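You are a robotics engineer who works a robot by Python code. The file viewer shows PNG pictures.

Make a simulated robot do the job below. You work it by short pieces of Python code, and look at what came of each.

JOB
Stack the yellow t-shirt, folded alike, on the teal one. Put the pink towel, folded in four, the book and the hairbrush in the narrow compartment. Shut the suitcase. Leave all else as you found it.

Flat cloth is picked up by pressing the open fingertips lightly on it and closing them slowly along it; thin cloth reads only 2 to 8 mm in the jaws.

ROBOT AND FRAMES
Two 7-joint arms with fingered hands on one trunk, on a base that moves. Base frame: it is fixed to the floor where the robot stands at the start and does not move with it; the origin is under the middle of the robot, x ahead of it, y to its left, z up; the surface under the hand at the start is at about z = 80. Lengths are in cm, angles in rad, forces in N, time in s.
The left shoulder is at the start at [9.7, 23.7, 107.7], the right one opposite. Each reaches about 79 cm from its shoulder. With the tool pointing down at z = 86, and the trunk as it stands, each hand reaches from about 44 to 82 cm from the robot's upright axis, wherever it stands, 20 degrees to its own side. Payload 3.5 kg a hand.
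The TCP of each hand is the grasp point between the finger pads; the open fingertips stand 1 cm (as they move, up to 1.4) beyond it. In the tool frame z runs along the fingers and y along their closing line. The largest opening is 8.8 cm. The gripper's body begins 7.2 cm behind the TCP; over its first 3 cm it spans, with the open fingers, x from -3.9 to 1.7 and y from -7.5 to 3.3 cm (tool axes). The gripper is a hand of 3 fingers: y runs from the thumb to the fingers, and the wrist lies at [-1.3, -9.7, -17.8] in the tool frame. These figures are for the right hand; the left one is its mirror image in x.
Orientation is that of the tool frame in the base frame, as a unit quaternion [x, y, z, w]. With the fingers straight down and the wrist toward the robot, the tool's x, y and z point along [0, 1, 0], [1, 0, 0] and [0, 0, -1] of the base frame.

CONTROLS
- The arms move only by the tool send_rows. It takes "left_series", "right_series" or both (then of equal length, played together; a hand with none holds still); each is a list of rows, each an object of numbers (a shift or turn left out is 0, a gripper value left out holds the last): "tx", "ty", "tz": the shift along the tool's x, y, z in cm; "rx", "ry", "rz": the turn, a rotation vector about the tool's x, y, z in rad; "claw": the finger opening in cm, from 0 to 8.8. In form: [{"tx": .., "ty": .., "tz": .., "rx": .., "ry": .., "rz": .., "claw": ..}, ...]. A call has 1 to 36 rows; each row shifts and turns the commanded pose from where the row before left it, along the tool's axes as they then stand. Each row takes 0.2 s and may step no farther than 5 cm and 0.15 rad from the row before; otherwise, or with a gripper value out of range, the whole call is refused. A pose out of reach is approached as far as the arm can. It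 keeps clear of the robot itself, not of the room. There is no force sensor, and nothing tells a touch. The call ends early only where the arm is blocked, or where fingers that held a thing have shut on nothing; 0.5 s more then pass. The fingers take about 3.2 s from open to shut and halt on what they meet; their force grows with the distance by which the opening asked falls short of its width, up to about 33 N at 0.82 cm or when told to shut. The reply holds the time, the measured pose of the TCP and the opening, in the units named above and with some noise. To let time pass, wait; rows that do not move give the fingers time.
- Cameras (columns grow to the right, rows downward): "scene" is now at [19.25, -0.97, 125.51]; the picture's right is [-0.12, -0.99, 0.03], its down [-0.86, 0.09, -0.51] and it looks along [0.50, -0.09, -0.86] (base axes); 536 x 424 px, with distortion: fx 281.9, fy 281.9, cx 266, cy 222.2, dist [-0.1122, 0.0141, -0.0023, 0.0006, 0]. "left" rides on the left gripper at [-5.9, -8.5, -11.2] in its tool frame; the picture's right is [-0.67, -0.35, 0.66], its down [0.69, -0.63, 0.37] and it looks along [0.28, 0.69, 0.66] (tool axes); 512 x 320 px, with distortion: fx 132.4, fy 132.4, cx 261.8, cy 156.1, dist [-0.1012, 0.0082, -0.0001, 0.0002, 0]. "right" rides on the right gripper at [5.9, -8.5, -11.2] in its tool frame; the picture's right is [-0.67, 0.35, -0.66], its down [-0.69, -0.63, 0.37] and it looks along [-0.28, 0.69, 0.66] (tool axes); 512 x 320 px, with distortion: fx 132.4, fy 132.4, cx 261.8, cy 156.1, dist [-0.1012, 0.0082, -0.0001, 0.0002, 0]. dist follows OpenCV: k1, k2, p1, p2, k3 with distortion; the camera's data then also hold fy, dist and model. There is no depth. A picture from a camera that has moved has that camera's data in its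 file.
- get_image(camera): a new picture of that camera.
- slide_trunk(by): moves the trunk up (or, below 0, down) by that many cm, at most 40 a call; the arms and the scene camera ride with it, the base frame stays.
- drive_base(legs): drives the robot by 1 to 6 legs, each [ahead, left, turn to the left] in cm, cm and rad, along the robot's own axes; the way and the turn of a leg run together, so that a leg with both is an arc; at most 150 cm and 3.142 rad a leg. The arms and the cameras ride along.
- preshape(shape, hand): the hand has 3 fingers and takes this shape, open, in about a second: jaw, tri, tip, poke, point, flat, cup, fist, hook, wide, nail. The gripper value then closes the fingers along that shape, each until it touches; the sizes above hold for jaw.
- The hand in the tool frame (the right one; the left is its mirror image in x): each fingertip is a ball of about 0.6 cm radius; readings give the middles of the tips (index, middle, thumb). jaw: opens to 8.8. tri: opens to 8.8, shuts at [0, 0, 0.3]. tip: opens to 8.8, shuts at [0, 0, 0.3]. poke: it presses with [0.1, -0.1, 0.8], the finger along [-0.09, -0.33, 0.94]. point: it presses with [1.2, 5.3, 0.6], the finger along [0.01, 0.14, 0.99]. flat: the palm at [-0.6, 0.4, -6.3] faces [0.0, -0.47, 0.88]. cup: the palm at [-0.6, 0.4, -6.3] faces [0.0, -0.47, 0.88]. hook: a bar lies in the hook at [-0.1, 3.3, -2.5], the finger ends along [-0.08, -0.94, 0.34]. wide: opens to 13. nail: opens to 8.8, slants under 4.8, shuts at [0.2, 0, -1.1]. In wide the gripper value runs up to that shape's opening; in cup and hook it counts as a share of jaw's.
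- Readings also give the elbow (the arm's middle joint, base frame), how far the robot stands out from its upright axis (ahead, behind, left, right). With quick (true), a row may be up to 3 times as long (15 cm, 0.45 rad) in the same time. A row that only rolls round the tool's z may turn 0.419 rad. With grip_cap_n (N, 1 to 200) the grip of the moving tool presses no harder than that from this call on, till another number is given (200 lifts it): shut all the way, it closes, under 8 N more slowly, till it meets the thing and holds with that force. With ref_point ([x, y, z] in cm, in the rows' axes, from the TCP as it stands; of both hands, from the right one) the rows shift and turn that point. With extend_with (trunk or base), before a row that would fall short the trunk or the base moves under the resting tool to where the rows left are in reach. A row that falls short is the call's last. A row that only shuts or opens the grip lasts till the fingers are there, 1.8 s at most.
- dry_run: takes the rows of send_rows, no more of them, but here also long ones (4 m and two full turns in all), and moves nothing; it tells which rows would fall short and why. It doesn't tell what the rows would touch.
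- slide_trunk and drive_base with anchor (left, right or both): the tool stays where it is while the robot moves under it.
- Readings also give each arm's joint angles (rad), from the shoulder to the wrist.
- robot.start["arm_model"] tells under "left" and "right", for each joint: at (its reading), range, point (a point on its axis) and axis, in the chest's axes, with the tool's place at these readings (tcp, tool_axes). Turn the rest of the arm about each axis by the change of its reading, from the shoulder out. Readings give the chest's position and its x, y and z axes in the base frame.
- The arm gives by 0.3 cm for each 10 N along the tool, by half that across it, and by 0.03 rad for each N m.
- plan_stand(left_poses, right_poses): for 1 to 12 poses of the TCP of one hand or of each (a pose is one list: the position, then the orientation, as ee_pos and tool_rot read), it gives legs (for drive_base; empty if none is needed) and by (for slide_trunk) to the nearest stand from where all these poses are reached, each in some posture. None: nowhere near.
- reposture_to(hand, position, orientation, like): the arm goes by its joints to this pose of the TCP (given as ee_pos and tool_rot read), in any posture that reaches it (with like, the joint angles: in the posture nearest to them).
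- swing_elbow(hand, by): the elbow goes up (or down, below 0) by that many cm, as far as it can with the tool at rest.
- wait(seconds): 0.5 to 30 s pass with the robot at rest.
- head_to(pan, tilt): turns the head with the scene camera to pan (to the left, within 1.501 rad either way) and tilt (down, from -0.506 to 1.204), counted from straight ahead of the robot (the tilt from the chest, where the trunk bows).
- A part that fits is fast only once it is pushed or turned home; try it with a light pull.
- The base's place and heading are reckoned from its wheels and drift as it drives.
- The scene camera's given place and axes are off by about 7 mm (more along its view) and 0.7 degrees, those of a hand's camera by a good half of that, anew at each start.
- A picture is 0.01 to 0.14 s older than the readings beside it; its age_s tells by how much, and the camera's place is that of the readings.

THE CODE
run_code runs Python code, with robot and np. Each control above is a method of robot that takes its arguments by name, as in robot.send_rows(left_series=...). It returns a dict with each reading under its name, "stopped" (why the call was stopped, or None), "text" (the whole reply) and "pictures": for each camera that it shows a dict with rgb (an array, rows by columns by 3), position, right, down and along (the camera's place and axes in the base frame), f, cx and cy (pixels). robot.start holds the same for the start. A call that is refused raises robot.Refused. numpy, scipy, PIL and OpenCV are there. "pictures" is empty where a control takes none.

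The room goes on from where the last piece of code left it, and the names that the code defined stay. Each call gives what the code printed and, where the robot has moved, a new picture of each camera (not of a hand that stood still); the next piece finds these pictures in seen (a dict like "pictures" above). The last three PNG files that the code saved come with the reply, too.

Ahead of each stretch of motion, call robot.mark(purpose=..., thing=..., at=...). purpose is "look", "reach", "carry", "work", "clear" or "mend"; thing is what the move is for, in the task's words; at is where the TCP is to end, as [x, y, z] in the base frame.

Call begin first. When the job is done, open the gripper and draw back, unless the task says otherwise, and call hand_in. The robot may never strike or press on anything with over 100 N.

Request:
begin()

```text
The code runs in /workdir/runs/start0.
clock: 0.0
left_ee_pos: [47.2, 29.94, 104.25]
left_tool_rot: [0.706, 0.708, 0.0, 0.0]
left_opening: 8.76
left_shape: jaw
left_fingertips: [[-0.48, 4.82, 0.13], [0.84, 5.01, 0.23], [0.02, -5.01, 0.15]]
left_joint angles: [1.108, 1.646, -0.363, 2.196, 1.995, -1.759, 1.457]
left_elbow: [19.39, 51.8, 113.2]
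right_ee_pos: [45.21, -12.51, 99.54]
right_tool_rot: [0.707, 0.707, 0.0, 0.0]
right_opening: 8.76
right_shape: jaw
right_fingertips: [[0.52, 4.91, 0.19], [-0.89, 5.02, 0.22], [0.04, -4.95, 0.13]]
right_joint angles: [1.859, 1.211, -1.201, 2.349, -2.475, 1.871, -2.161]
right_elbow: [32.1, -42.4, 117.3]
trunk travel left (down, up): [-16.0, 29.5]
robot x, y, heading: [-0.14, -0.07, -0.006]
stands out: [54.0, 23.0, 58.0, 48.0]
chest position: [4.22, 0.06, 107.81]
chest axes: [[0.9731, -0.0001, -0.2302], [0.0, 1.0, -0.0006], [0.2302, 0.0006, 0.9731]]
head pan, tilt: [-0.122, 0.805]
at 0 s; pictures: scene, right, left
```

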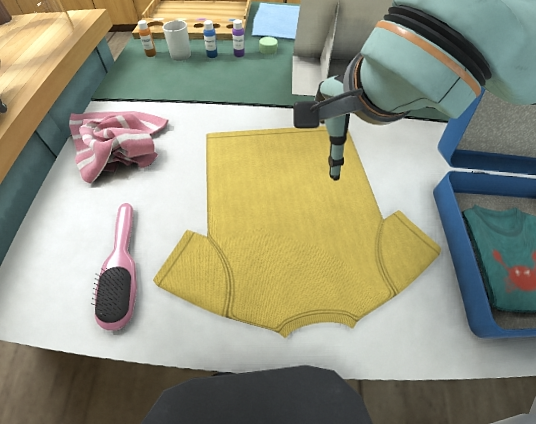

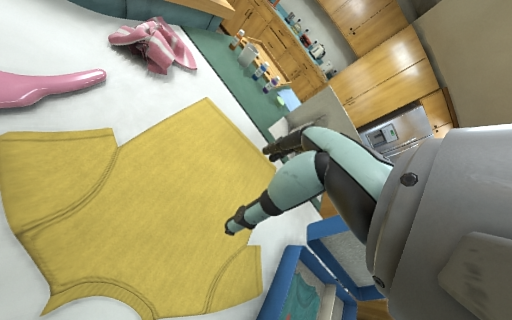

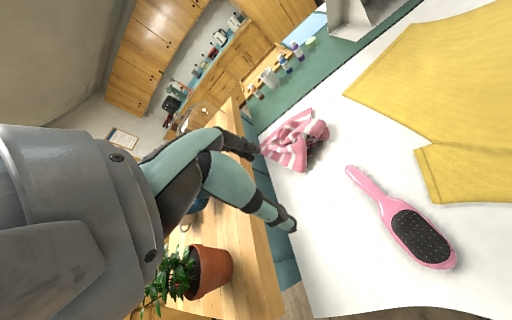

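```python
import numpy as np, cv2, json
from PIL import Image
from scipy.spatial.transform import Rotation as R
print(robot.start.keys())
print({k:(v if k!='rgb' else v.shape) for k,v in robot.start['pictures']['scene'].items()})
print(json.dumps(robot.start['arm_model'],default=str))
PICS={}
def save(p,name,scale=2,crop=None):
    a=p['rgb'] if isinstance(p,dict) else p
    if crop: a=a[crop[1]:crop[3],crop[0]:crop[2]]
    im=Image.fromarray(np.ascontiguousarray(a).astype(np.uint8))
    im=im.resize((int(im.width*scale),int(im.height*scale)),Image.LANCZOS)
    im.save(name+'.png')
PICS['s0']=robot.start['pictures']['scene'];PICS['r0']=robot.start['pictures']['right'];PICS['l0']=robot.start['pictures']['left']
robot.mark(purpose="look",thing="suitcase",at=[45.2,-12.5,99.5])
r=robot.head_to(pan=-0.8,tilt=0.7)
print(r['text'])
PICS['s1']=robot.get_image(camera='scene')['pictures']['scene']
save(PICS['s0'],'a',2);save(PICS['s1'],'b',2)
```

```text
dict_keys(['stopped', 'text', 'clock', 'left_ee_pos', 'left_tool_rot', 'left_opening', 'left_shape', 'left_fingertips', 'left_joint angles', 'left_elbow', 'right_ee_pos', 'right_tool_rot', 'right_opening', 'right_shape', 'right_fingertips', 'right_joint angles', 'right_elbow', 'trunk travel left (down, up)', 'robot x, y, heading', 'stands out', 'chest position', 'chest axes', 'head pan, tilt', 'pictures', 'arm_model'])
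{'position': array([ 19.25,  -0.97, 125.51]), 'right': array([-0.1186, -0.9925,  0.0286]), 'down': array([-0.8557,  0.0875, -0.5101]), 'along': array([ 0.5038, -0.085 , -0.8596]), 'f': 281.9, 'cx': 266.0, 'cy': 222.2, 'fy': 281.9, 'dist': array([-0.1122,  0.0141, -0.0023,  0.0006,  0.    ]), 'model': 'radial', 'age_s': 0.032, 'rgb': (424, 536, 3)}
{"left": {"at": [1.10794, 1.64532, -0.36285, 2.19545, 1.99578, -1.75929, 1.45822], "range": [[-1.15192, 2.96706], [-0.40143, 2.56563], [-2.56563, 2.56563], [0.03491, 2.51327], [-2.86234, 2.86234], [-2.86234, 2.86234], [-3.00197, 3.00197]], "point": [[3.61, 17.24, 0.07], [5.38, 23.65, 1.13], [7.18, 32.33, 2.88], [13.48, 51.77, 8.79], [19.48, 46.36, 13.95], [28.65, 31.06, 21.69], [32.89, 31.07, 18.19]], "axis": [[0.0011, -0.9552, -0.2961], [0.4437, -0.2649, 0.8562], [-0.1992, -0.9606, -0.1939], [0.6594, 0.015, -0.7517], [-0.4716, 0.7869, -0.398], [-0.9332, -0.0984, -0.3457], [-0.7715, -0.0012, 0.6362]], "slides": [false, false, false, false, false, false, false], "tcp": [42.22, 29.81, 6.65], "tool_axes": [[-0.0013, 1.0, 0.0003], [0.9724, 0.0012, 0.2333], [0.2333, 0.0006, -0.9724]]}, "right": {"at": [1.85895, 1.21143, -1.20009, 2.34886, -2.47523, 1.87117, -2.16019], "range": [[-1.15192, 2.96706], [-0.40143, 2.56563], [-2.56563, 2.56563], [0.03491, 2.51327], [-2.86234, 2.86234], [-2.86234, 2.86234], [-3.00197, 3.00197]], "point": [[3.61, -17.36, 0.05], [5.51, -23.35, 2.49], [10.81, -29.71, 6.12], [24.9, -42.49, 15.64], [27.49, -33.35, 17.01], [27.82, -13.92, 16.59], [32.07, -13.92, 13.1]], "axis": [[-0.0009, -0.9555, 0.295], [0.2874, -0.2828, -0.9151], [0.5861, -0.7037, 0.4015], [-0.5423, 0.0274, 0.8398], [0.0174, 0.9996, -0.0214], [-0.0718, 0.4829, -0.8727], [0.7718, 0.0012, -0.6359]], "slides": [false, false, false, false, false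, false, false], "tcp": [41.4, -12.63, 1.57], "tool_axes": [[-0.0001, 1.0, 0.0019], [0.9723, -0.0004, 0.2336], [0.2336, 0.0018, -0.9723]]}}
clock: 1.4
left_ee_pos: [47.2, 29.91, 104.23]
left_tool_rot: [0.706, 0.708, -0.001, 0.0]
left_opening: 8.76
left_shape: jaw
left_fingertips: [[-0.48, 4.82, 0.13], [0.84, 5.01, 0.23], [0.02, -5.01, 0.15]]
left_joint angles: [1.108, 1.644, -0.365, 2.196, 1.997, -1.761, 1.459]
left_elbow: [19.39, 51.8, 113.2]
right_ee_pos: [45.21, -12.54, 99.5]
right_tool_rot: [0.707, 0.707, -0.001, -0.001]
right_opening: 8.77
right_shape: jaw
right_fingertips: [[0.52, 4.91, 0.19], [-0.89, 5.02, 0.22], [0.04, -4.95, 0.13]]
right_joint angles: [1.859, 1.211, -1.201, 2.349, -2.475, 1.871, -2.161]
right_elbow: [32.0, -42.4, 117.3]
trunk travel left (down, up): [-16.0, 29.5]
robot x, y, heading: [-0.14, -0.07, -0.006]
stands out: [54.0, 23.0, 58.0, 49.0]
chest position: [4.22, 0.06, 107.81]
chest axes: [[0.9731, -0.0001, -0.2302], [0.0, 1.0, -0.0006], [0.2302, 0.0006, 0.9731]]
head pan, tilt: [-0.799, 0.7]
at 1 s; pictures: scene, a.png, b.png
```

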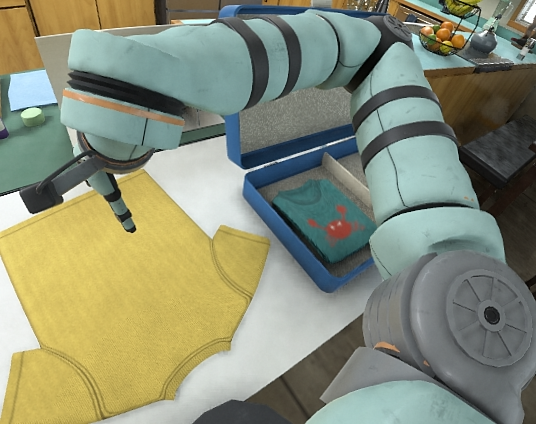

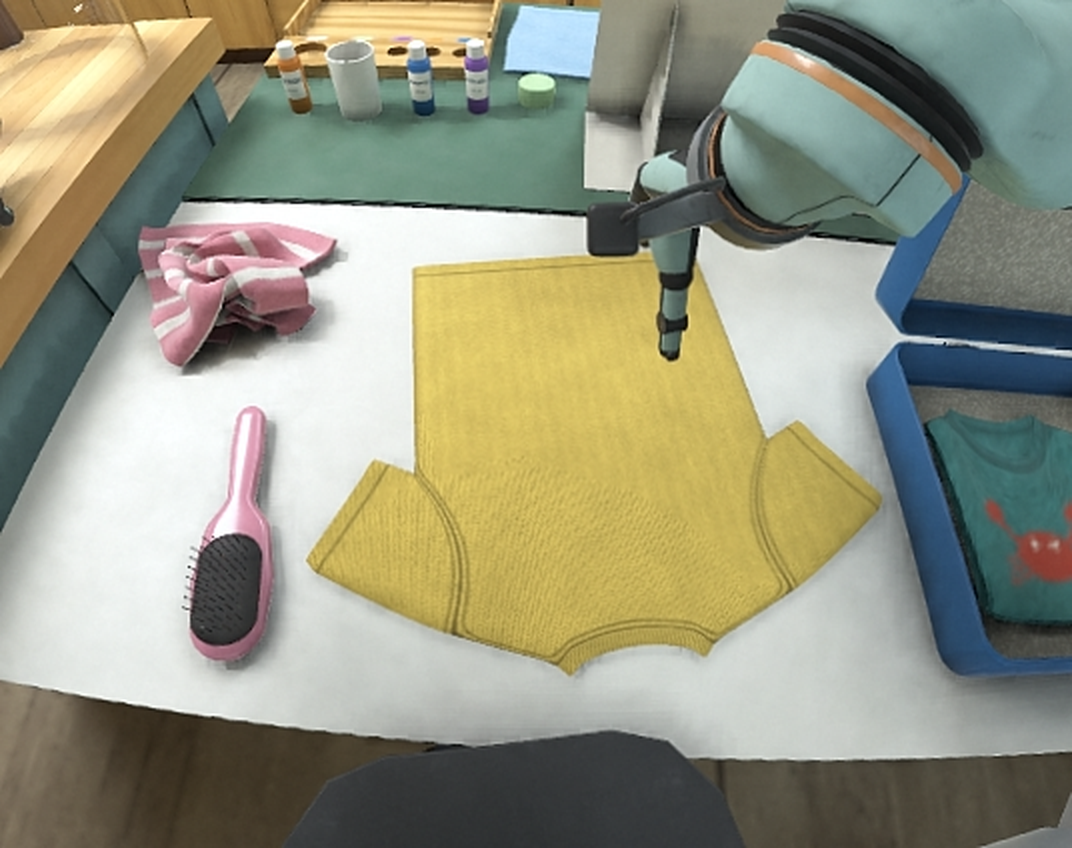

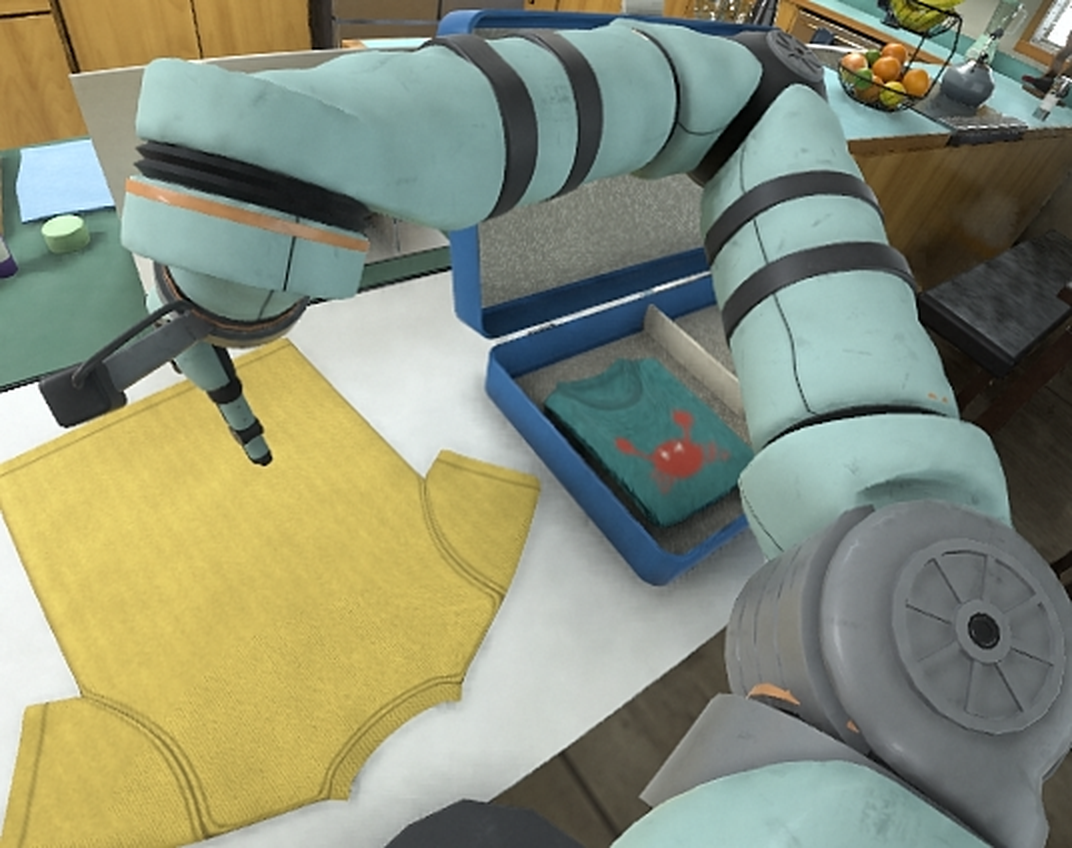

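```python
def K(p): return np.array([[p['f'],0,p['cx']],[0,p.get('fy',p['f']),p['cy']],[0,0,1]])
def Rc(p):
    M=np.array([p['right'],p['down'],p['along']],float)
    u,_,vt=np.linalg.svd(M); return u@vt
def ray(p,u,v):
    n=cv2.undistortPointsIter(np.array([[[u,v]]],float),K(p),np.array(p['dist'],float),None,None,(cv2.TERM_CRITERIA_COUNT|cv2.TERM_CRITERIA_EPS,100,1e-9))[0,0]
    d=Rc(p).T@np.array([n[0],n[1],1]); return d/np.linalg.norm(d)
def hit(p,u,v,z=80):
    d=ray(p,u,v); o=np.array(p['position'],float); return o+d*(z-o[2])/d[2]
def proj(p,P):
    P=np.atleast_2d(np.array(P,float)); c=(P-np.array(p['position']))@Rc(p).T
    x=c[:,0]/c[:,2];y=c[:,1]/c[:,2];r2=x*x+y*y;k1,k2,p1,p2,k3=p['dist']
    f=1+k1*r2+k2*r2**2+k3*r2**3
    xd=x*f+2*p1*x*y+p2*(r2+2*x*x);yd=y*f+p1*(r2+2*y*y)+2*p2*x*y
    uv=np.stack([p['f']*xd+p['cx'],p.get('fy',p['f'])*yd+p['cy']],1)
    uv[c[:,2]<=0.1]=-1e4
    return uv
def tri(obs):
    A=np.zeros((3,3));b=np.zeros(3)
    for p,u,v in obs:
        d=ray(p,u,v);M=np.eye(3)-np.outer(d,d);A+=M;b+=M@np.array(p['position'])
    X=np.linalg.solve(A,b)
    return X,[round(float(np.linalg.norm(proj(p,X)[0]-[u,v])),1) for p,u,v in obs]
from PIL import ImageDraw
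def ortho(p,name,z=80,xr=(15,85),yr=(-70,50),s=9,grid=10,marks=None):
    xs=xr[1]-np.arange(int((xr[1]-xr[0])*s))/s; ys=yr[1]-np.arange(int((yr[1]-yr[0])*s))/s
    X,Y=np.meshgrid(xs,ys,indexing='ij')
    uv=proj(p,np.stack([X.ravel(),Y.ravel(),np.full(X.size,z)],1)).reshape(*X.shape,2).astype(np.float32)
    a=cv2.remap(np.ascontiguousarray(p['rgb']).astype(np.uint8),uv[...,0],uv[...,1],cv2.INTER_CUBIC)
    im=Image.fromarray(a);d=ImageDraw.Draw(im,'RGBA')
    if grid:
        for x in range(int(np.ceil(xr[0]/grid)*grid),int(xr[1])+1,grid):
            d.line([(0,(xr[1]-x)*s),(im.width,(xr[1]-x)*s)],fill=(255,0,0,70));d.text((2,(xr[1]-x)*s),str(x),fill=(255,0,0,255))
        for y in range(int(np.ceil(yr[0]/grid)*grid),int(yr[1])+1,grid):
            d.line([((yr[1]-y)*s,0),((yr[1]-y)*s,im.height)],fill=(255,0,0,70));d.text(((yr[1]-y)*s+2,2),str(y),fill=(255,0,0,255))
    for m in marks or []:
        cx,cy=(yr[1]-m[1])*s,(xr[1]-m[0])*s;d.ellipse([cx-3,cy-3,cx+3,cy+3],outline=(0,0,255,255))
    if name: im.save(name+'.png')
    return im
ortho(PICS['s0'],'a',xr=(15,100));ortho(PICS['s1'],'b',xr=(15,100))
save(PICS['l0'],'c',2.5)
```

```text
at 1 s; pictures: a.png, b.png, c.png
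```

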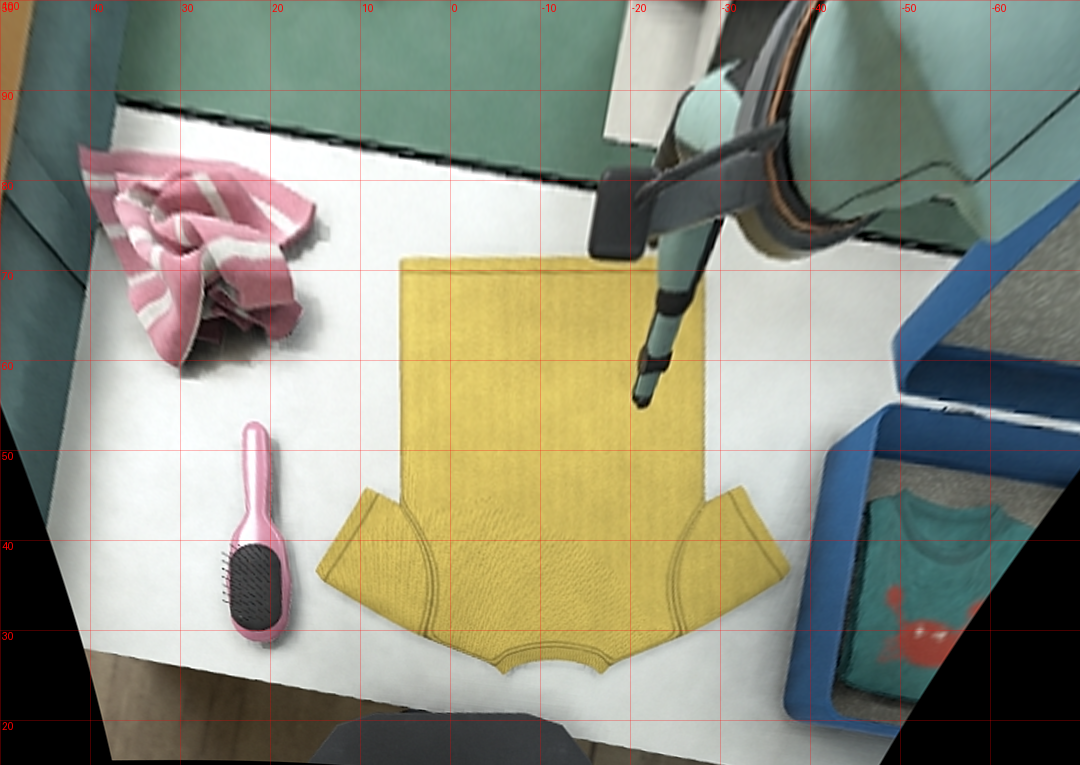

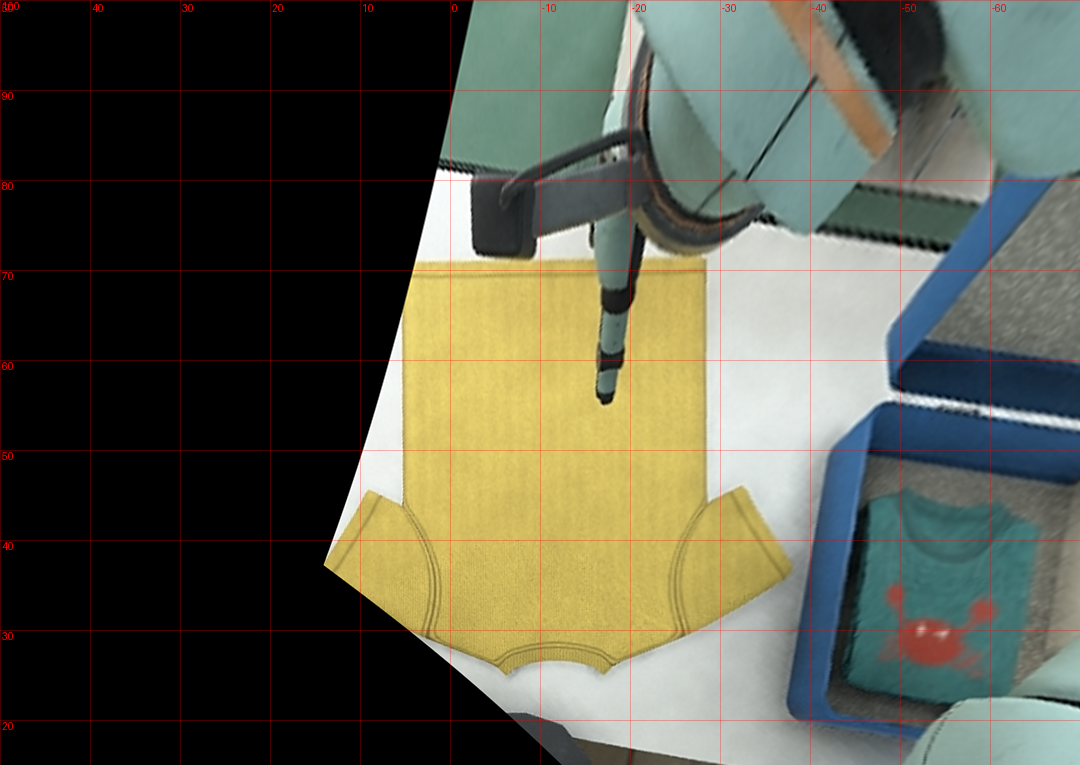

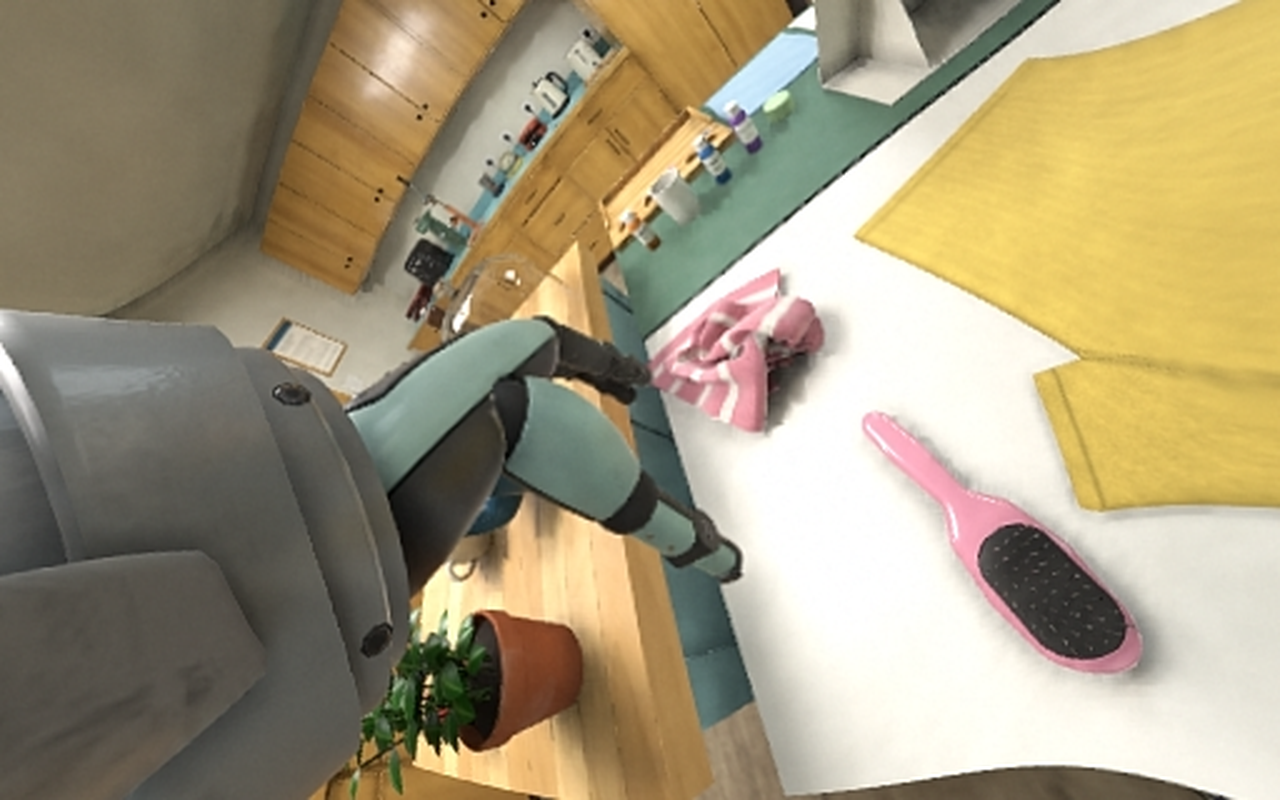

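```python
save(PICS['s0'],'a',7,(55,95,185,200));save(PICS['s1'],'b',6,(220,120,400,310));save(PICS['r0'],'c',2.5)
```

```text
at 1 s; pictures: a.png, b.png, c.png
```

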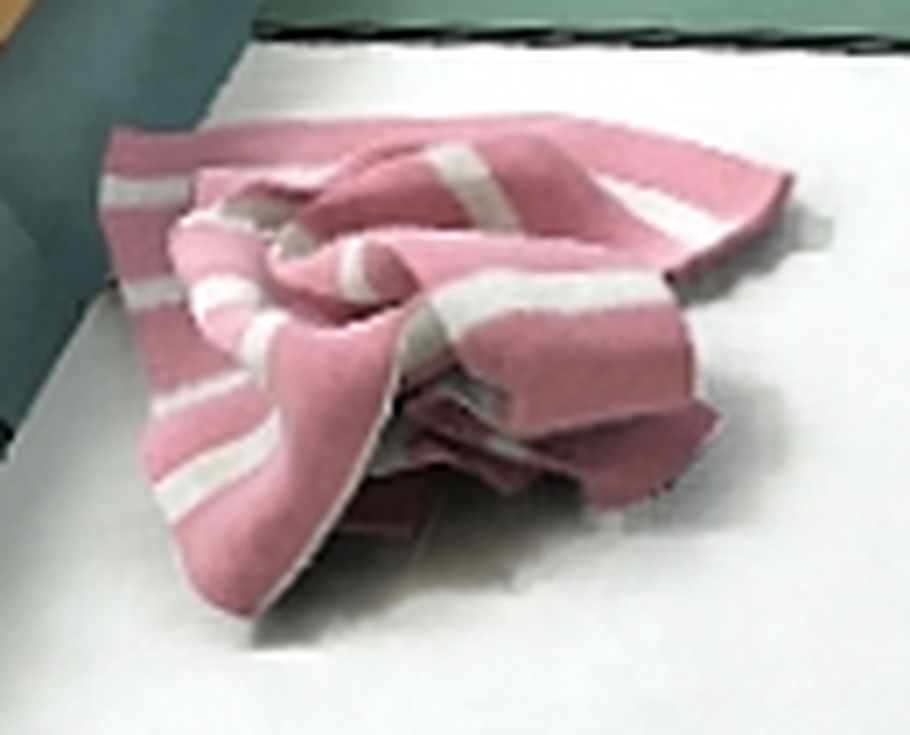

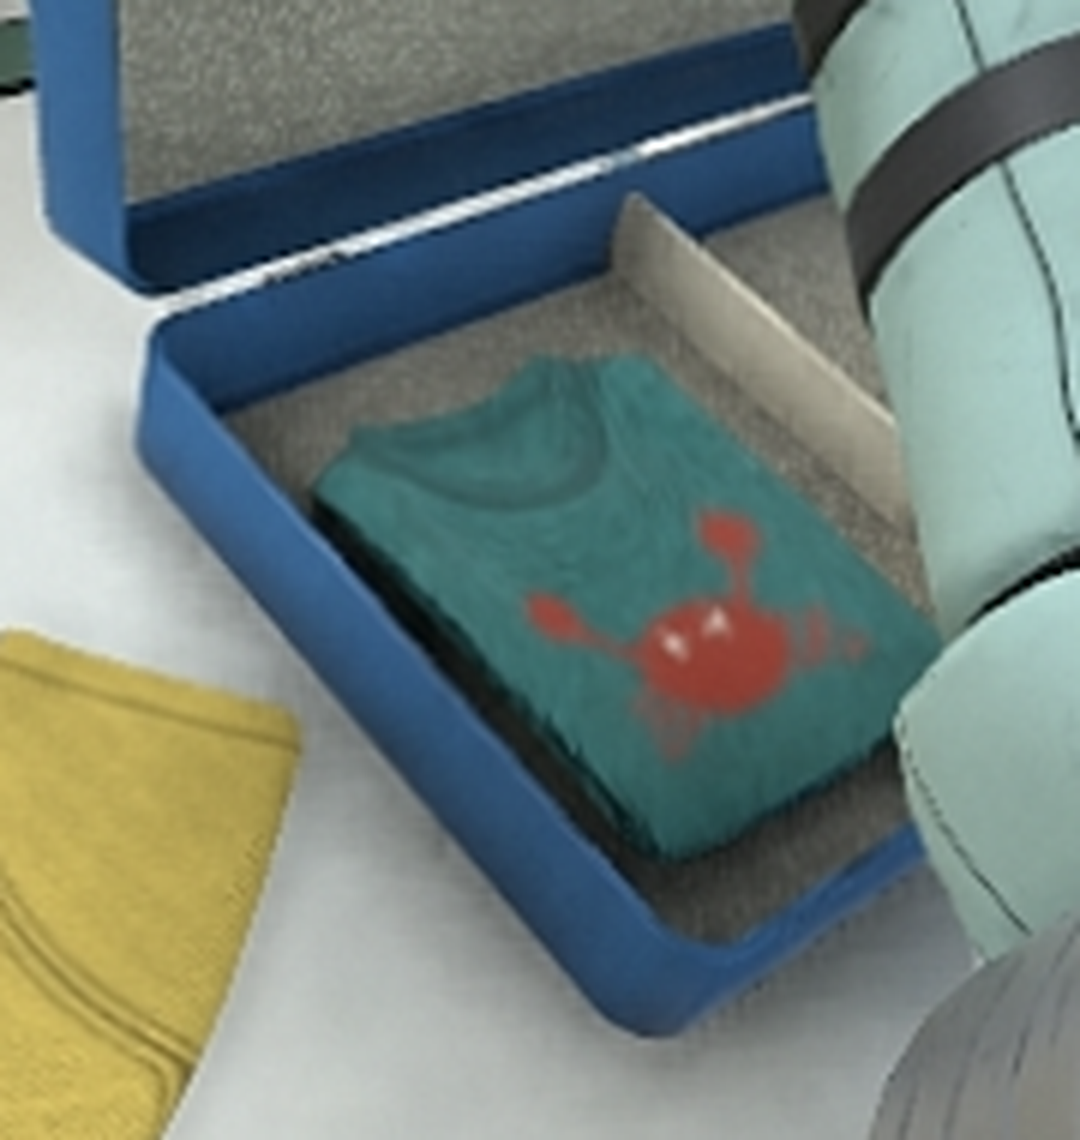

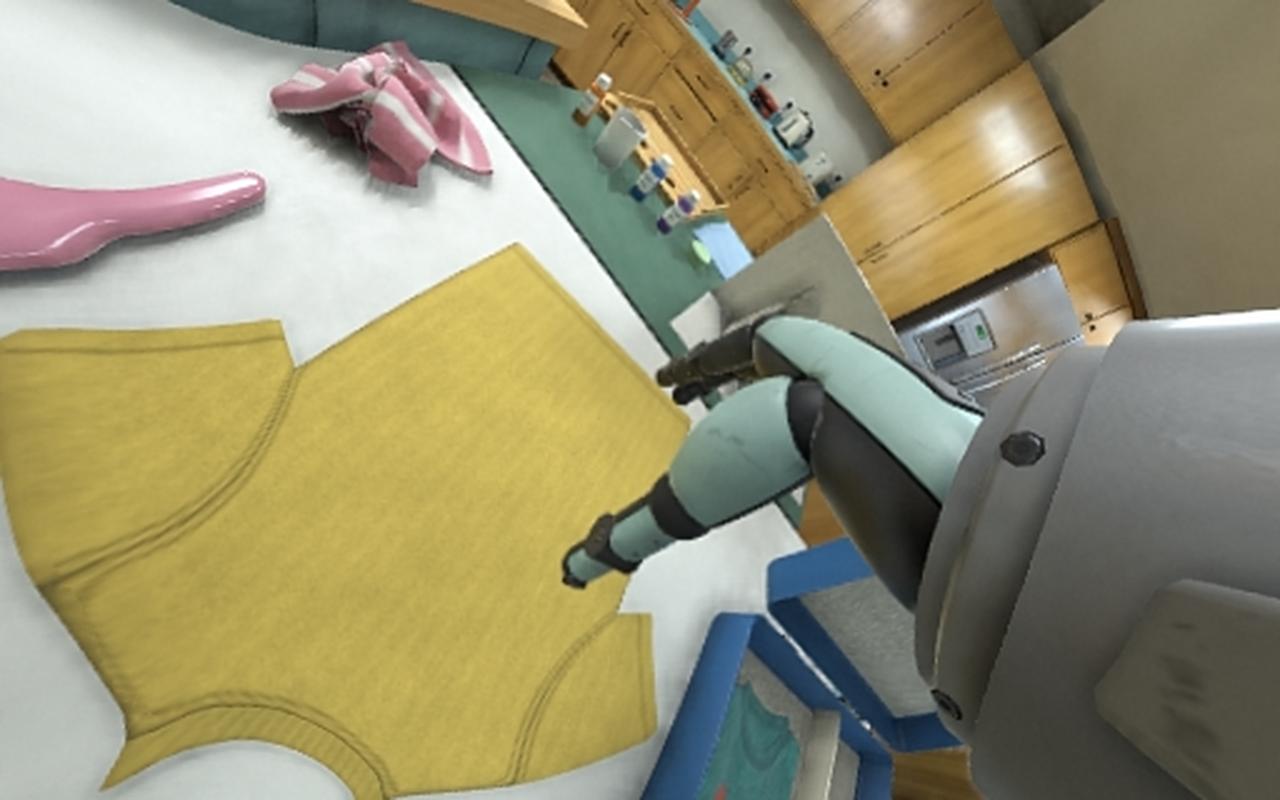

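```python
robot.mark(purpose="look",thing="book",at=[45.2,-12.5,99.5])
r=robot.head_to(pan=-1.3,tilt=0.6)
PICS['s2']=robot.get_image(camera='scene')['pictures']['scene']
r=robot.head_to(pan=0.55,tilt=0.6)
PICS['s3']=robot.get_image(camera='scene')['pictures']['scene']
save(PICS['s2'],'a',2);save(PICS['s3'],'b',2)
```

```text
at 5 s; pictures: scene, a.png, b.png
```

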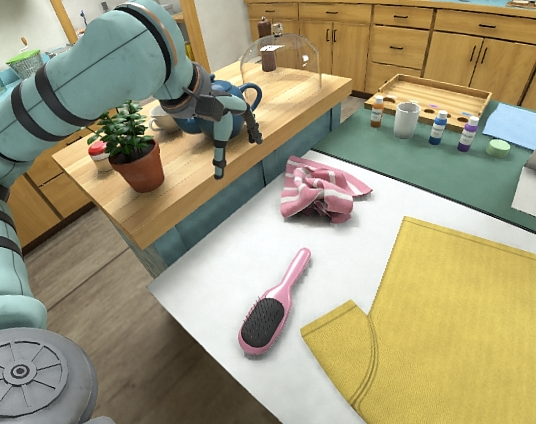

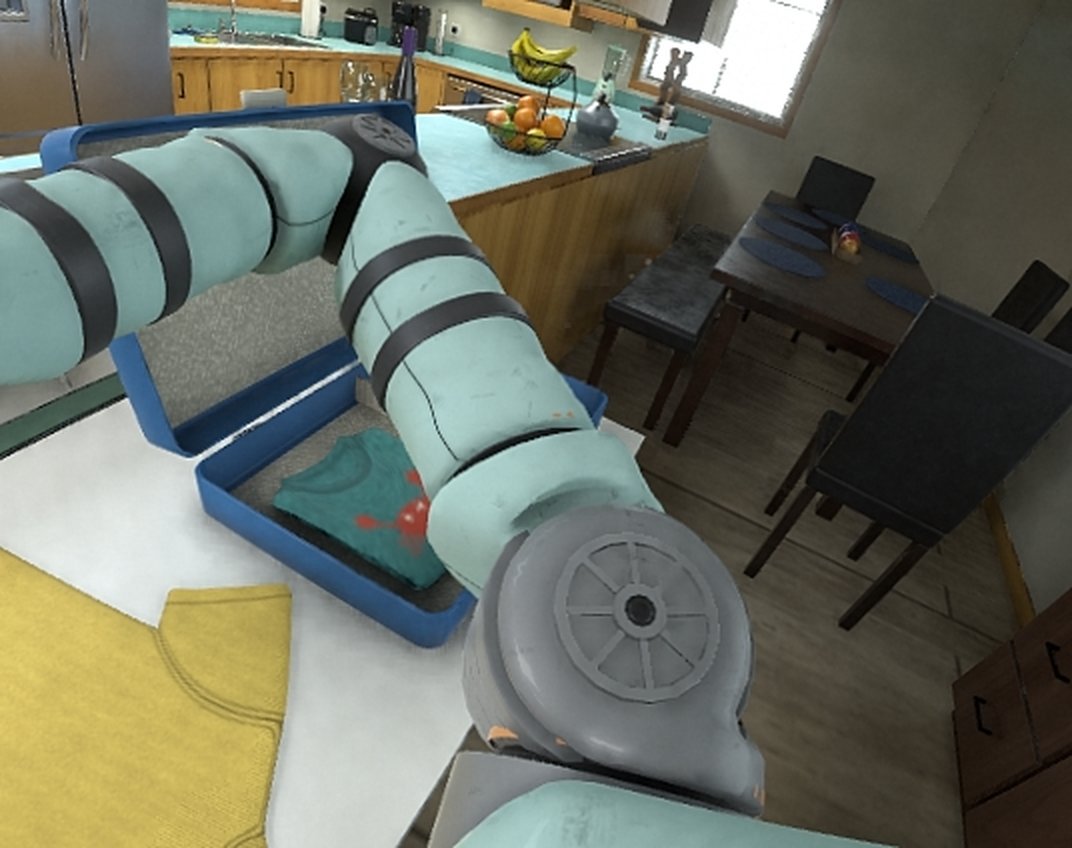

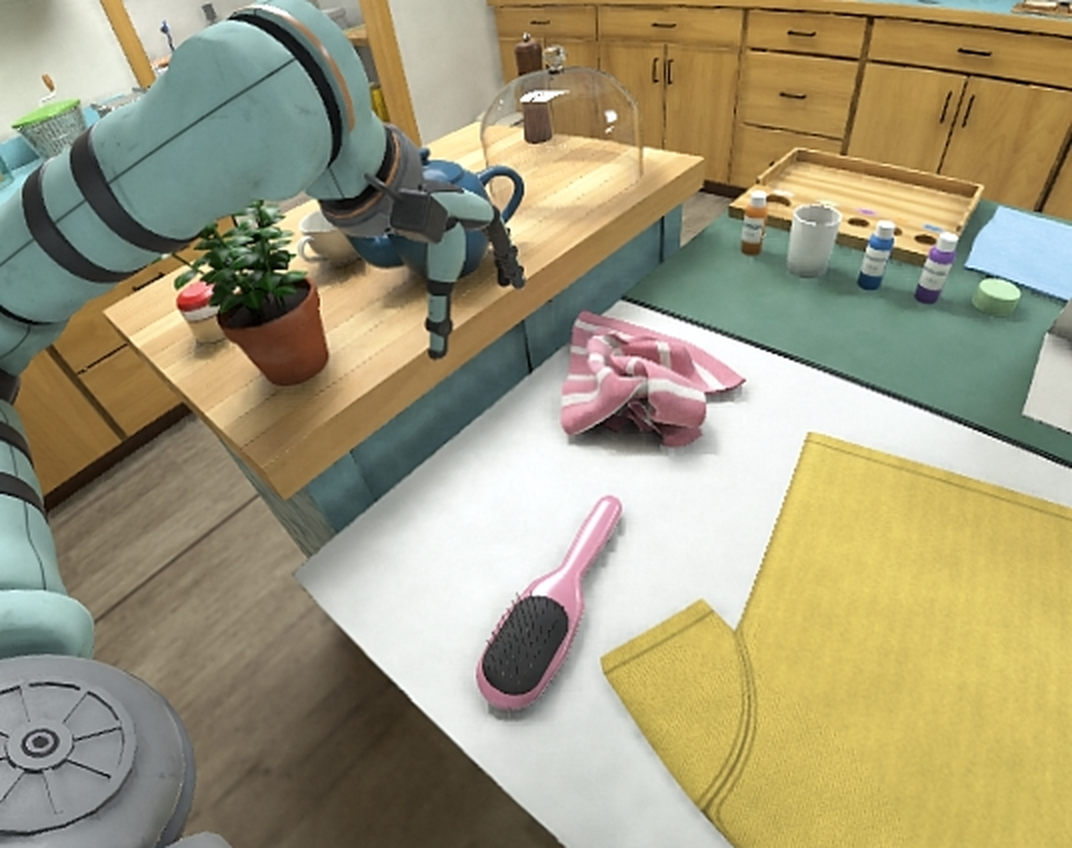

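```python
AM=robot.start['arm_model']
ST=r
def fk_chest(hand,q):
    m=AM[hand];T=np.eye(4);pts=[]
    for i in range(7):
        a=np.array(m['axis'][i]);a=a/np.linalg.norm(a);p=np.array(m['point'][i])
        pts.append(T[:3,:3]@p+T[:3,3])
        Ri=R.from_rotvec(a*(q[i]-m['at'][i])).as_matrix();Ti=np.eye(4);Ti[:3,:3]=Ri;Ti[:3,3]=p-Ri@p
        T=T@Ti
    return T[:3,:3]@np.array(m['tcp'])+T[:3,3],T[:3,:3]@np.array(m['tool_axes']).T,pts
def chest(st): return np.array(st['chest position']),np.array(st['chest axes']).T
for h in('left','right'):
    c,C=chest(ST);p,Rr,pts=fk_chest(h,ST[h+'_joint angles']);print(c+C@p,np.round(C@Rr,2),np.round([c+C@x for x in pts],1))
# table height from shirt corners
s0,s1,s2,s3,l0,r0=[PICS[k] for k in('s0','s1','s2','s3','l0','r0')]
print(tri([(s0,207,134),(l0,858/2.5,236/2.5),(r0,517/2.5,243/2.5),(s3,404,216.5)]))
print(tri([(s0,153.5,281),(l0,1088/2.5,511/2.5),(s3,301,331)]))
print(tri([(s0,187.5,230),(l0,1035/2.5,374/2.5),(r0,280/2.5,321/2.5),(s3,351,300)]))
print(tri([(s0,441,251),(r0,657/2.5,737/2.5),(s1,270,241)]))
print(tri([(s0,400,210.5),(r0,651/2.5,614/2.5),(s1,220,225.5)]))
ortho(s2,'a',xr=(-10,90),yr=(-110,10));ortho(s3,'b',xr=(15,100),yr=(-30,80))
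```

```text
[ 46.81384226  29.83412622 104.51029783] [[ 0.  1.  0.]
 [ 1. -0.  0.]
 [ 0.  0. -1.]] [[  7.7  17.3 107. ]
 [  9.7  23.7 107.7]
 [ 11.9  32.4 108.9]
 [ 19.4  51.8 113.2]
 [ 26.4  46.4 116.9]
 [ 37.1  31.1 122.3]
 [ 40.4  31.1 117.9]]
[ 44.85150373 -12.56161324  99.78018231] [[-0.  1.  0.]
 [ 1.  0.  0.]
 [ 0.  0. -1.]] [[  7.7 -17.3 107. ]
 [ 10.2 -23.3 109. ]
 [ 16.2 -29.6 111.3]
 [ 32.1 -42.4 117.3]
 [ 34.9 -33.3 118. ]
 [ 35.1 -13.8 117.5]
 [ 38.4 -13.8 113.2]]
(array([68.08903351,  5.41397384, 81.97068021]), [2.6, 1.7, 0.8, 1.6])
(array([35.48493559, 14.48573314, 81.70749767]), [2.3, 2.6, 0.7])
(array([44.43782979,  9.09374498, 81.82826944]), [2.3, 1.3, 0.9, 0.8])
(array([ 35.30317297, -35.96501409,  82.16697004]), [1.0, 1.3, 1.7])
(array([ 44.53179313, -30.88881214,  81.93225008]), [1.6, 2.0, 1.0])
at 5 s; pictures: a.png, b.png
```

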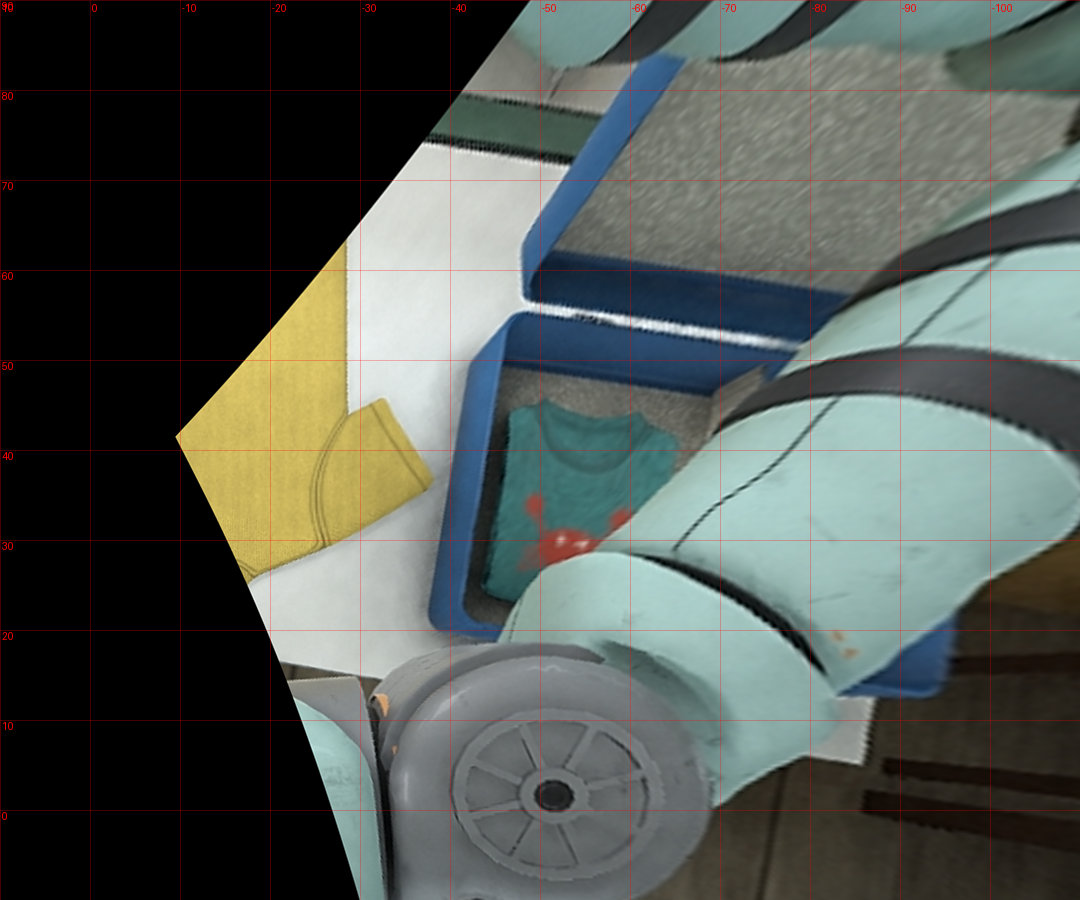

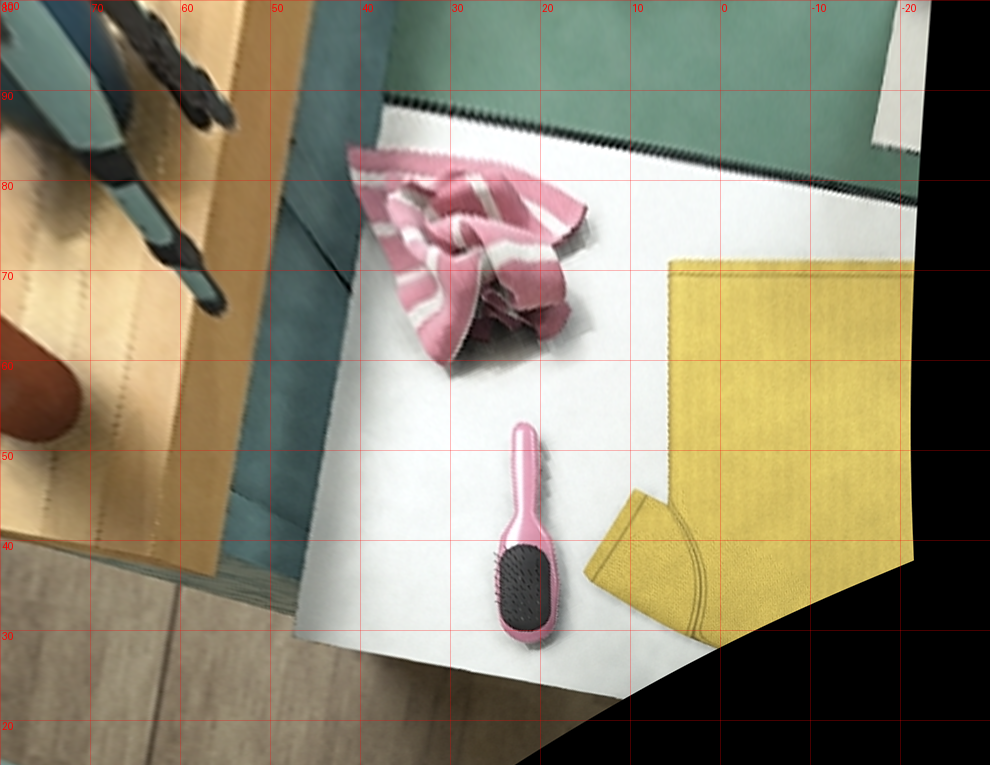

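```python
from scipy.optimize import least_squares
def Rt(yaw=0,pitch=0,roll=0):
    # yaw: heading of tool y (deg). pitch>0: fingers swing toward +tool y (forward). roll>0: fingers swing to the left of heading
    R0=np.array([[0,1,0],[1,0,0],[0,0,-1]],float).T
    return (R.from_euler('z',yaw,degrees=True)*R.from_euler('x',roll,degrees=True)*R.from_euler('y',-pitch,degrees=True)).as_matrix()@R0
def Rz(a): return R.from_euler('z',a).as_matrix()
def ik(hand,p,Rm,c,C,q0):
    m=AM[hand];lo,hi=np.array(m['range']).T
    pc=C.T@(np.array(p)-c);Rc_=C.T@Rm
    def f(q):
        a,b,pts=fk_chest(hand,q)
        return np.concatenate([a-pc,20*R.from_matrix(b@Rc_.T).as_rotvec(),0.15*(q-q0)])
    s=least_squares(f,np.clip(q0,lo+.06,hi-.06),bounds=(lo+.05,hi-.05),max_nfev=40)
    a,b,pts=fk_chest(hand,s.x)
    return s.x,np.linalg.norm(s.fun[:6]),[c+C@x for x in pts]
ZS=81.8
for n,(p,u,v) in dict(hemL=(s0,207,134),hemR=(s1,143,169),pitL=(s0,207.5,236.5),pitR=(s0,383,219),cuffL1=(s0,187.5,230),cuffL2=(s0,153.5,281),cuffR1=(s0,400,210.5),cuffR2=(s0,441,251),colL=(s0,285,337.5),colR=(s0,354,328),shL=(s0,227,317),shR=(s0,396,295)).items():
    print(n,np.round(hit(p,u,v,ZS),1))
# fingertips seen in scene pictures
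for nm in ('s0','s1','s3'):
    p=PICS[nm];im=Image.fromarray(p['rgb']).resize((536*2,424*2),Image.LANCZOS);d=ImageDraw.Draw(im)
    for h in('left','right'):
        Rm=R.from_quat(ST[h+'_tool_rot']).as_matrix()
        for t in ST[h+'_fingertips']:
            u,v=(proj(p,np.array(ST[h+'_ee_pos'])+Rm@np.array(t))[0]+.5)*2
            d.ellipse([u-3,v-3,u+3,v+3],outline=(255,0,0))
    im.save(nm+'.png')
```

```text
hemL [69.   5.1 81.8]
hemR [ 69.  -27.5  81.8]
pitL [43.   5.2 81.8]
pitR [ 43.3 -27.2  81.8]
cuffL1 [44.7  8.8 81.8]
cuffL2 [35.7 14.2 81.8]
cuffR1 [ 44.8 -31.3  81.8]
cuffR2 [ 35.5 -36.1  81.8]
colL [24.9 -5.7 81.8]
colR [ 24.9 -16.4  81.8]
shL [28.8  2.6 81.8]
shR [ 29.  -24.8  81.8]
at 5 s; pictures: s0.png, s1.png, s3.png
```

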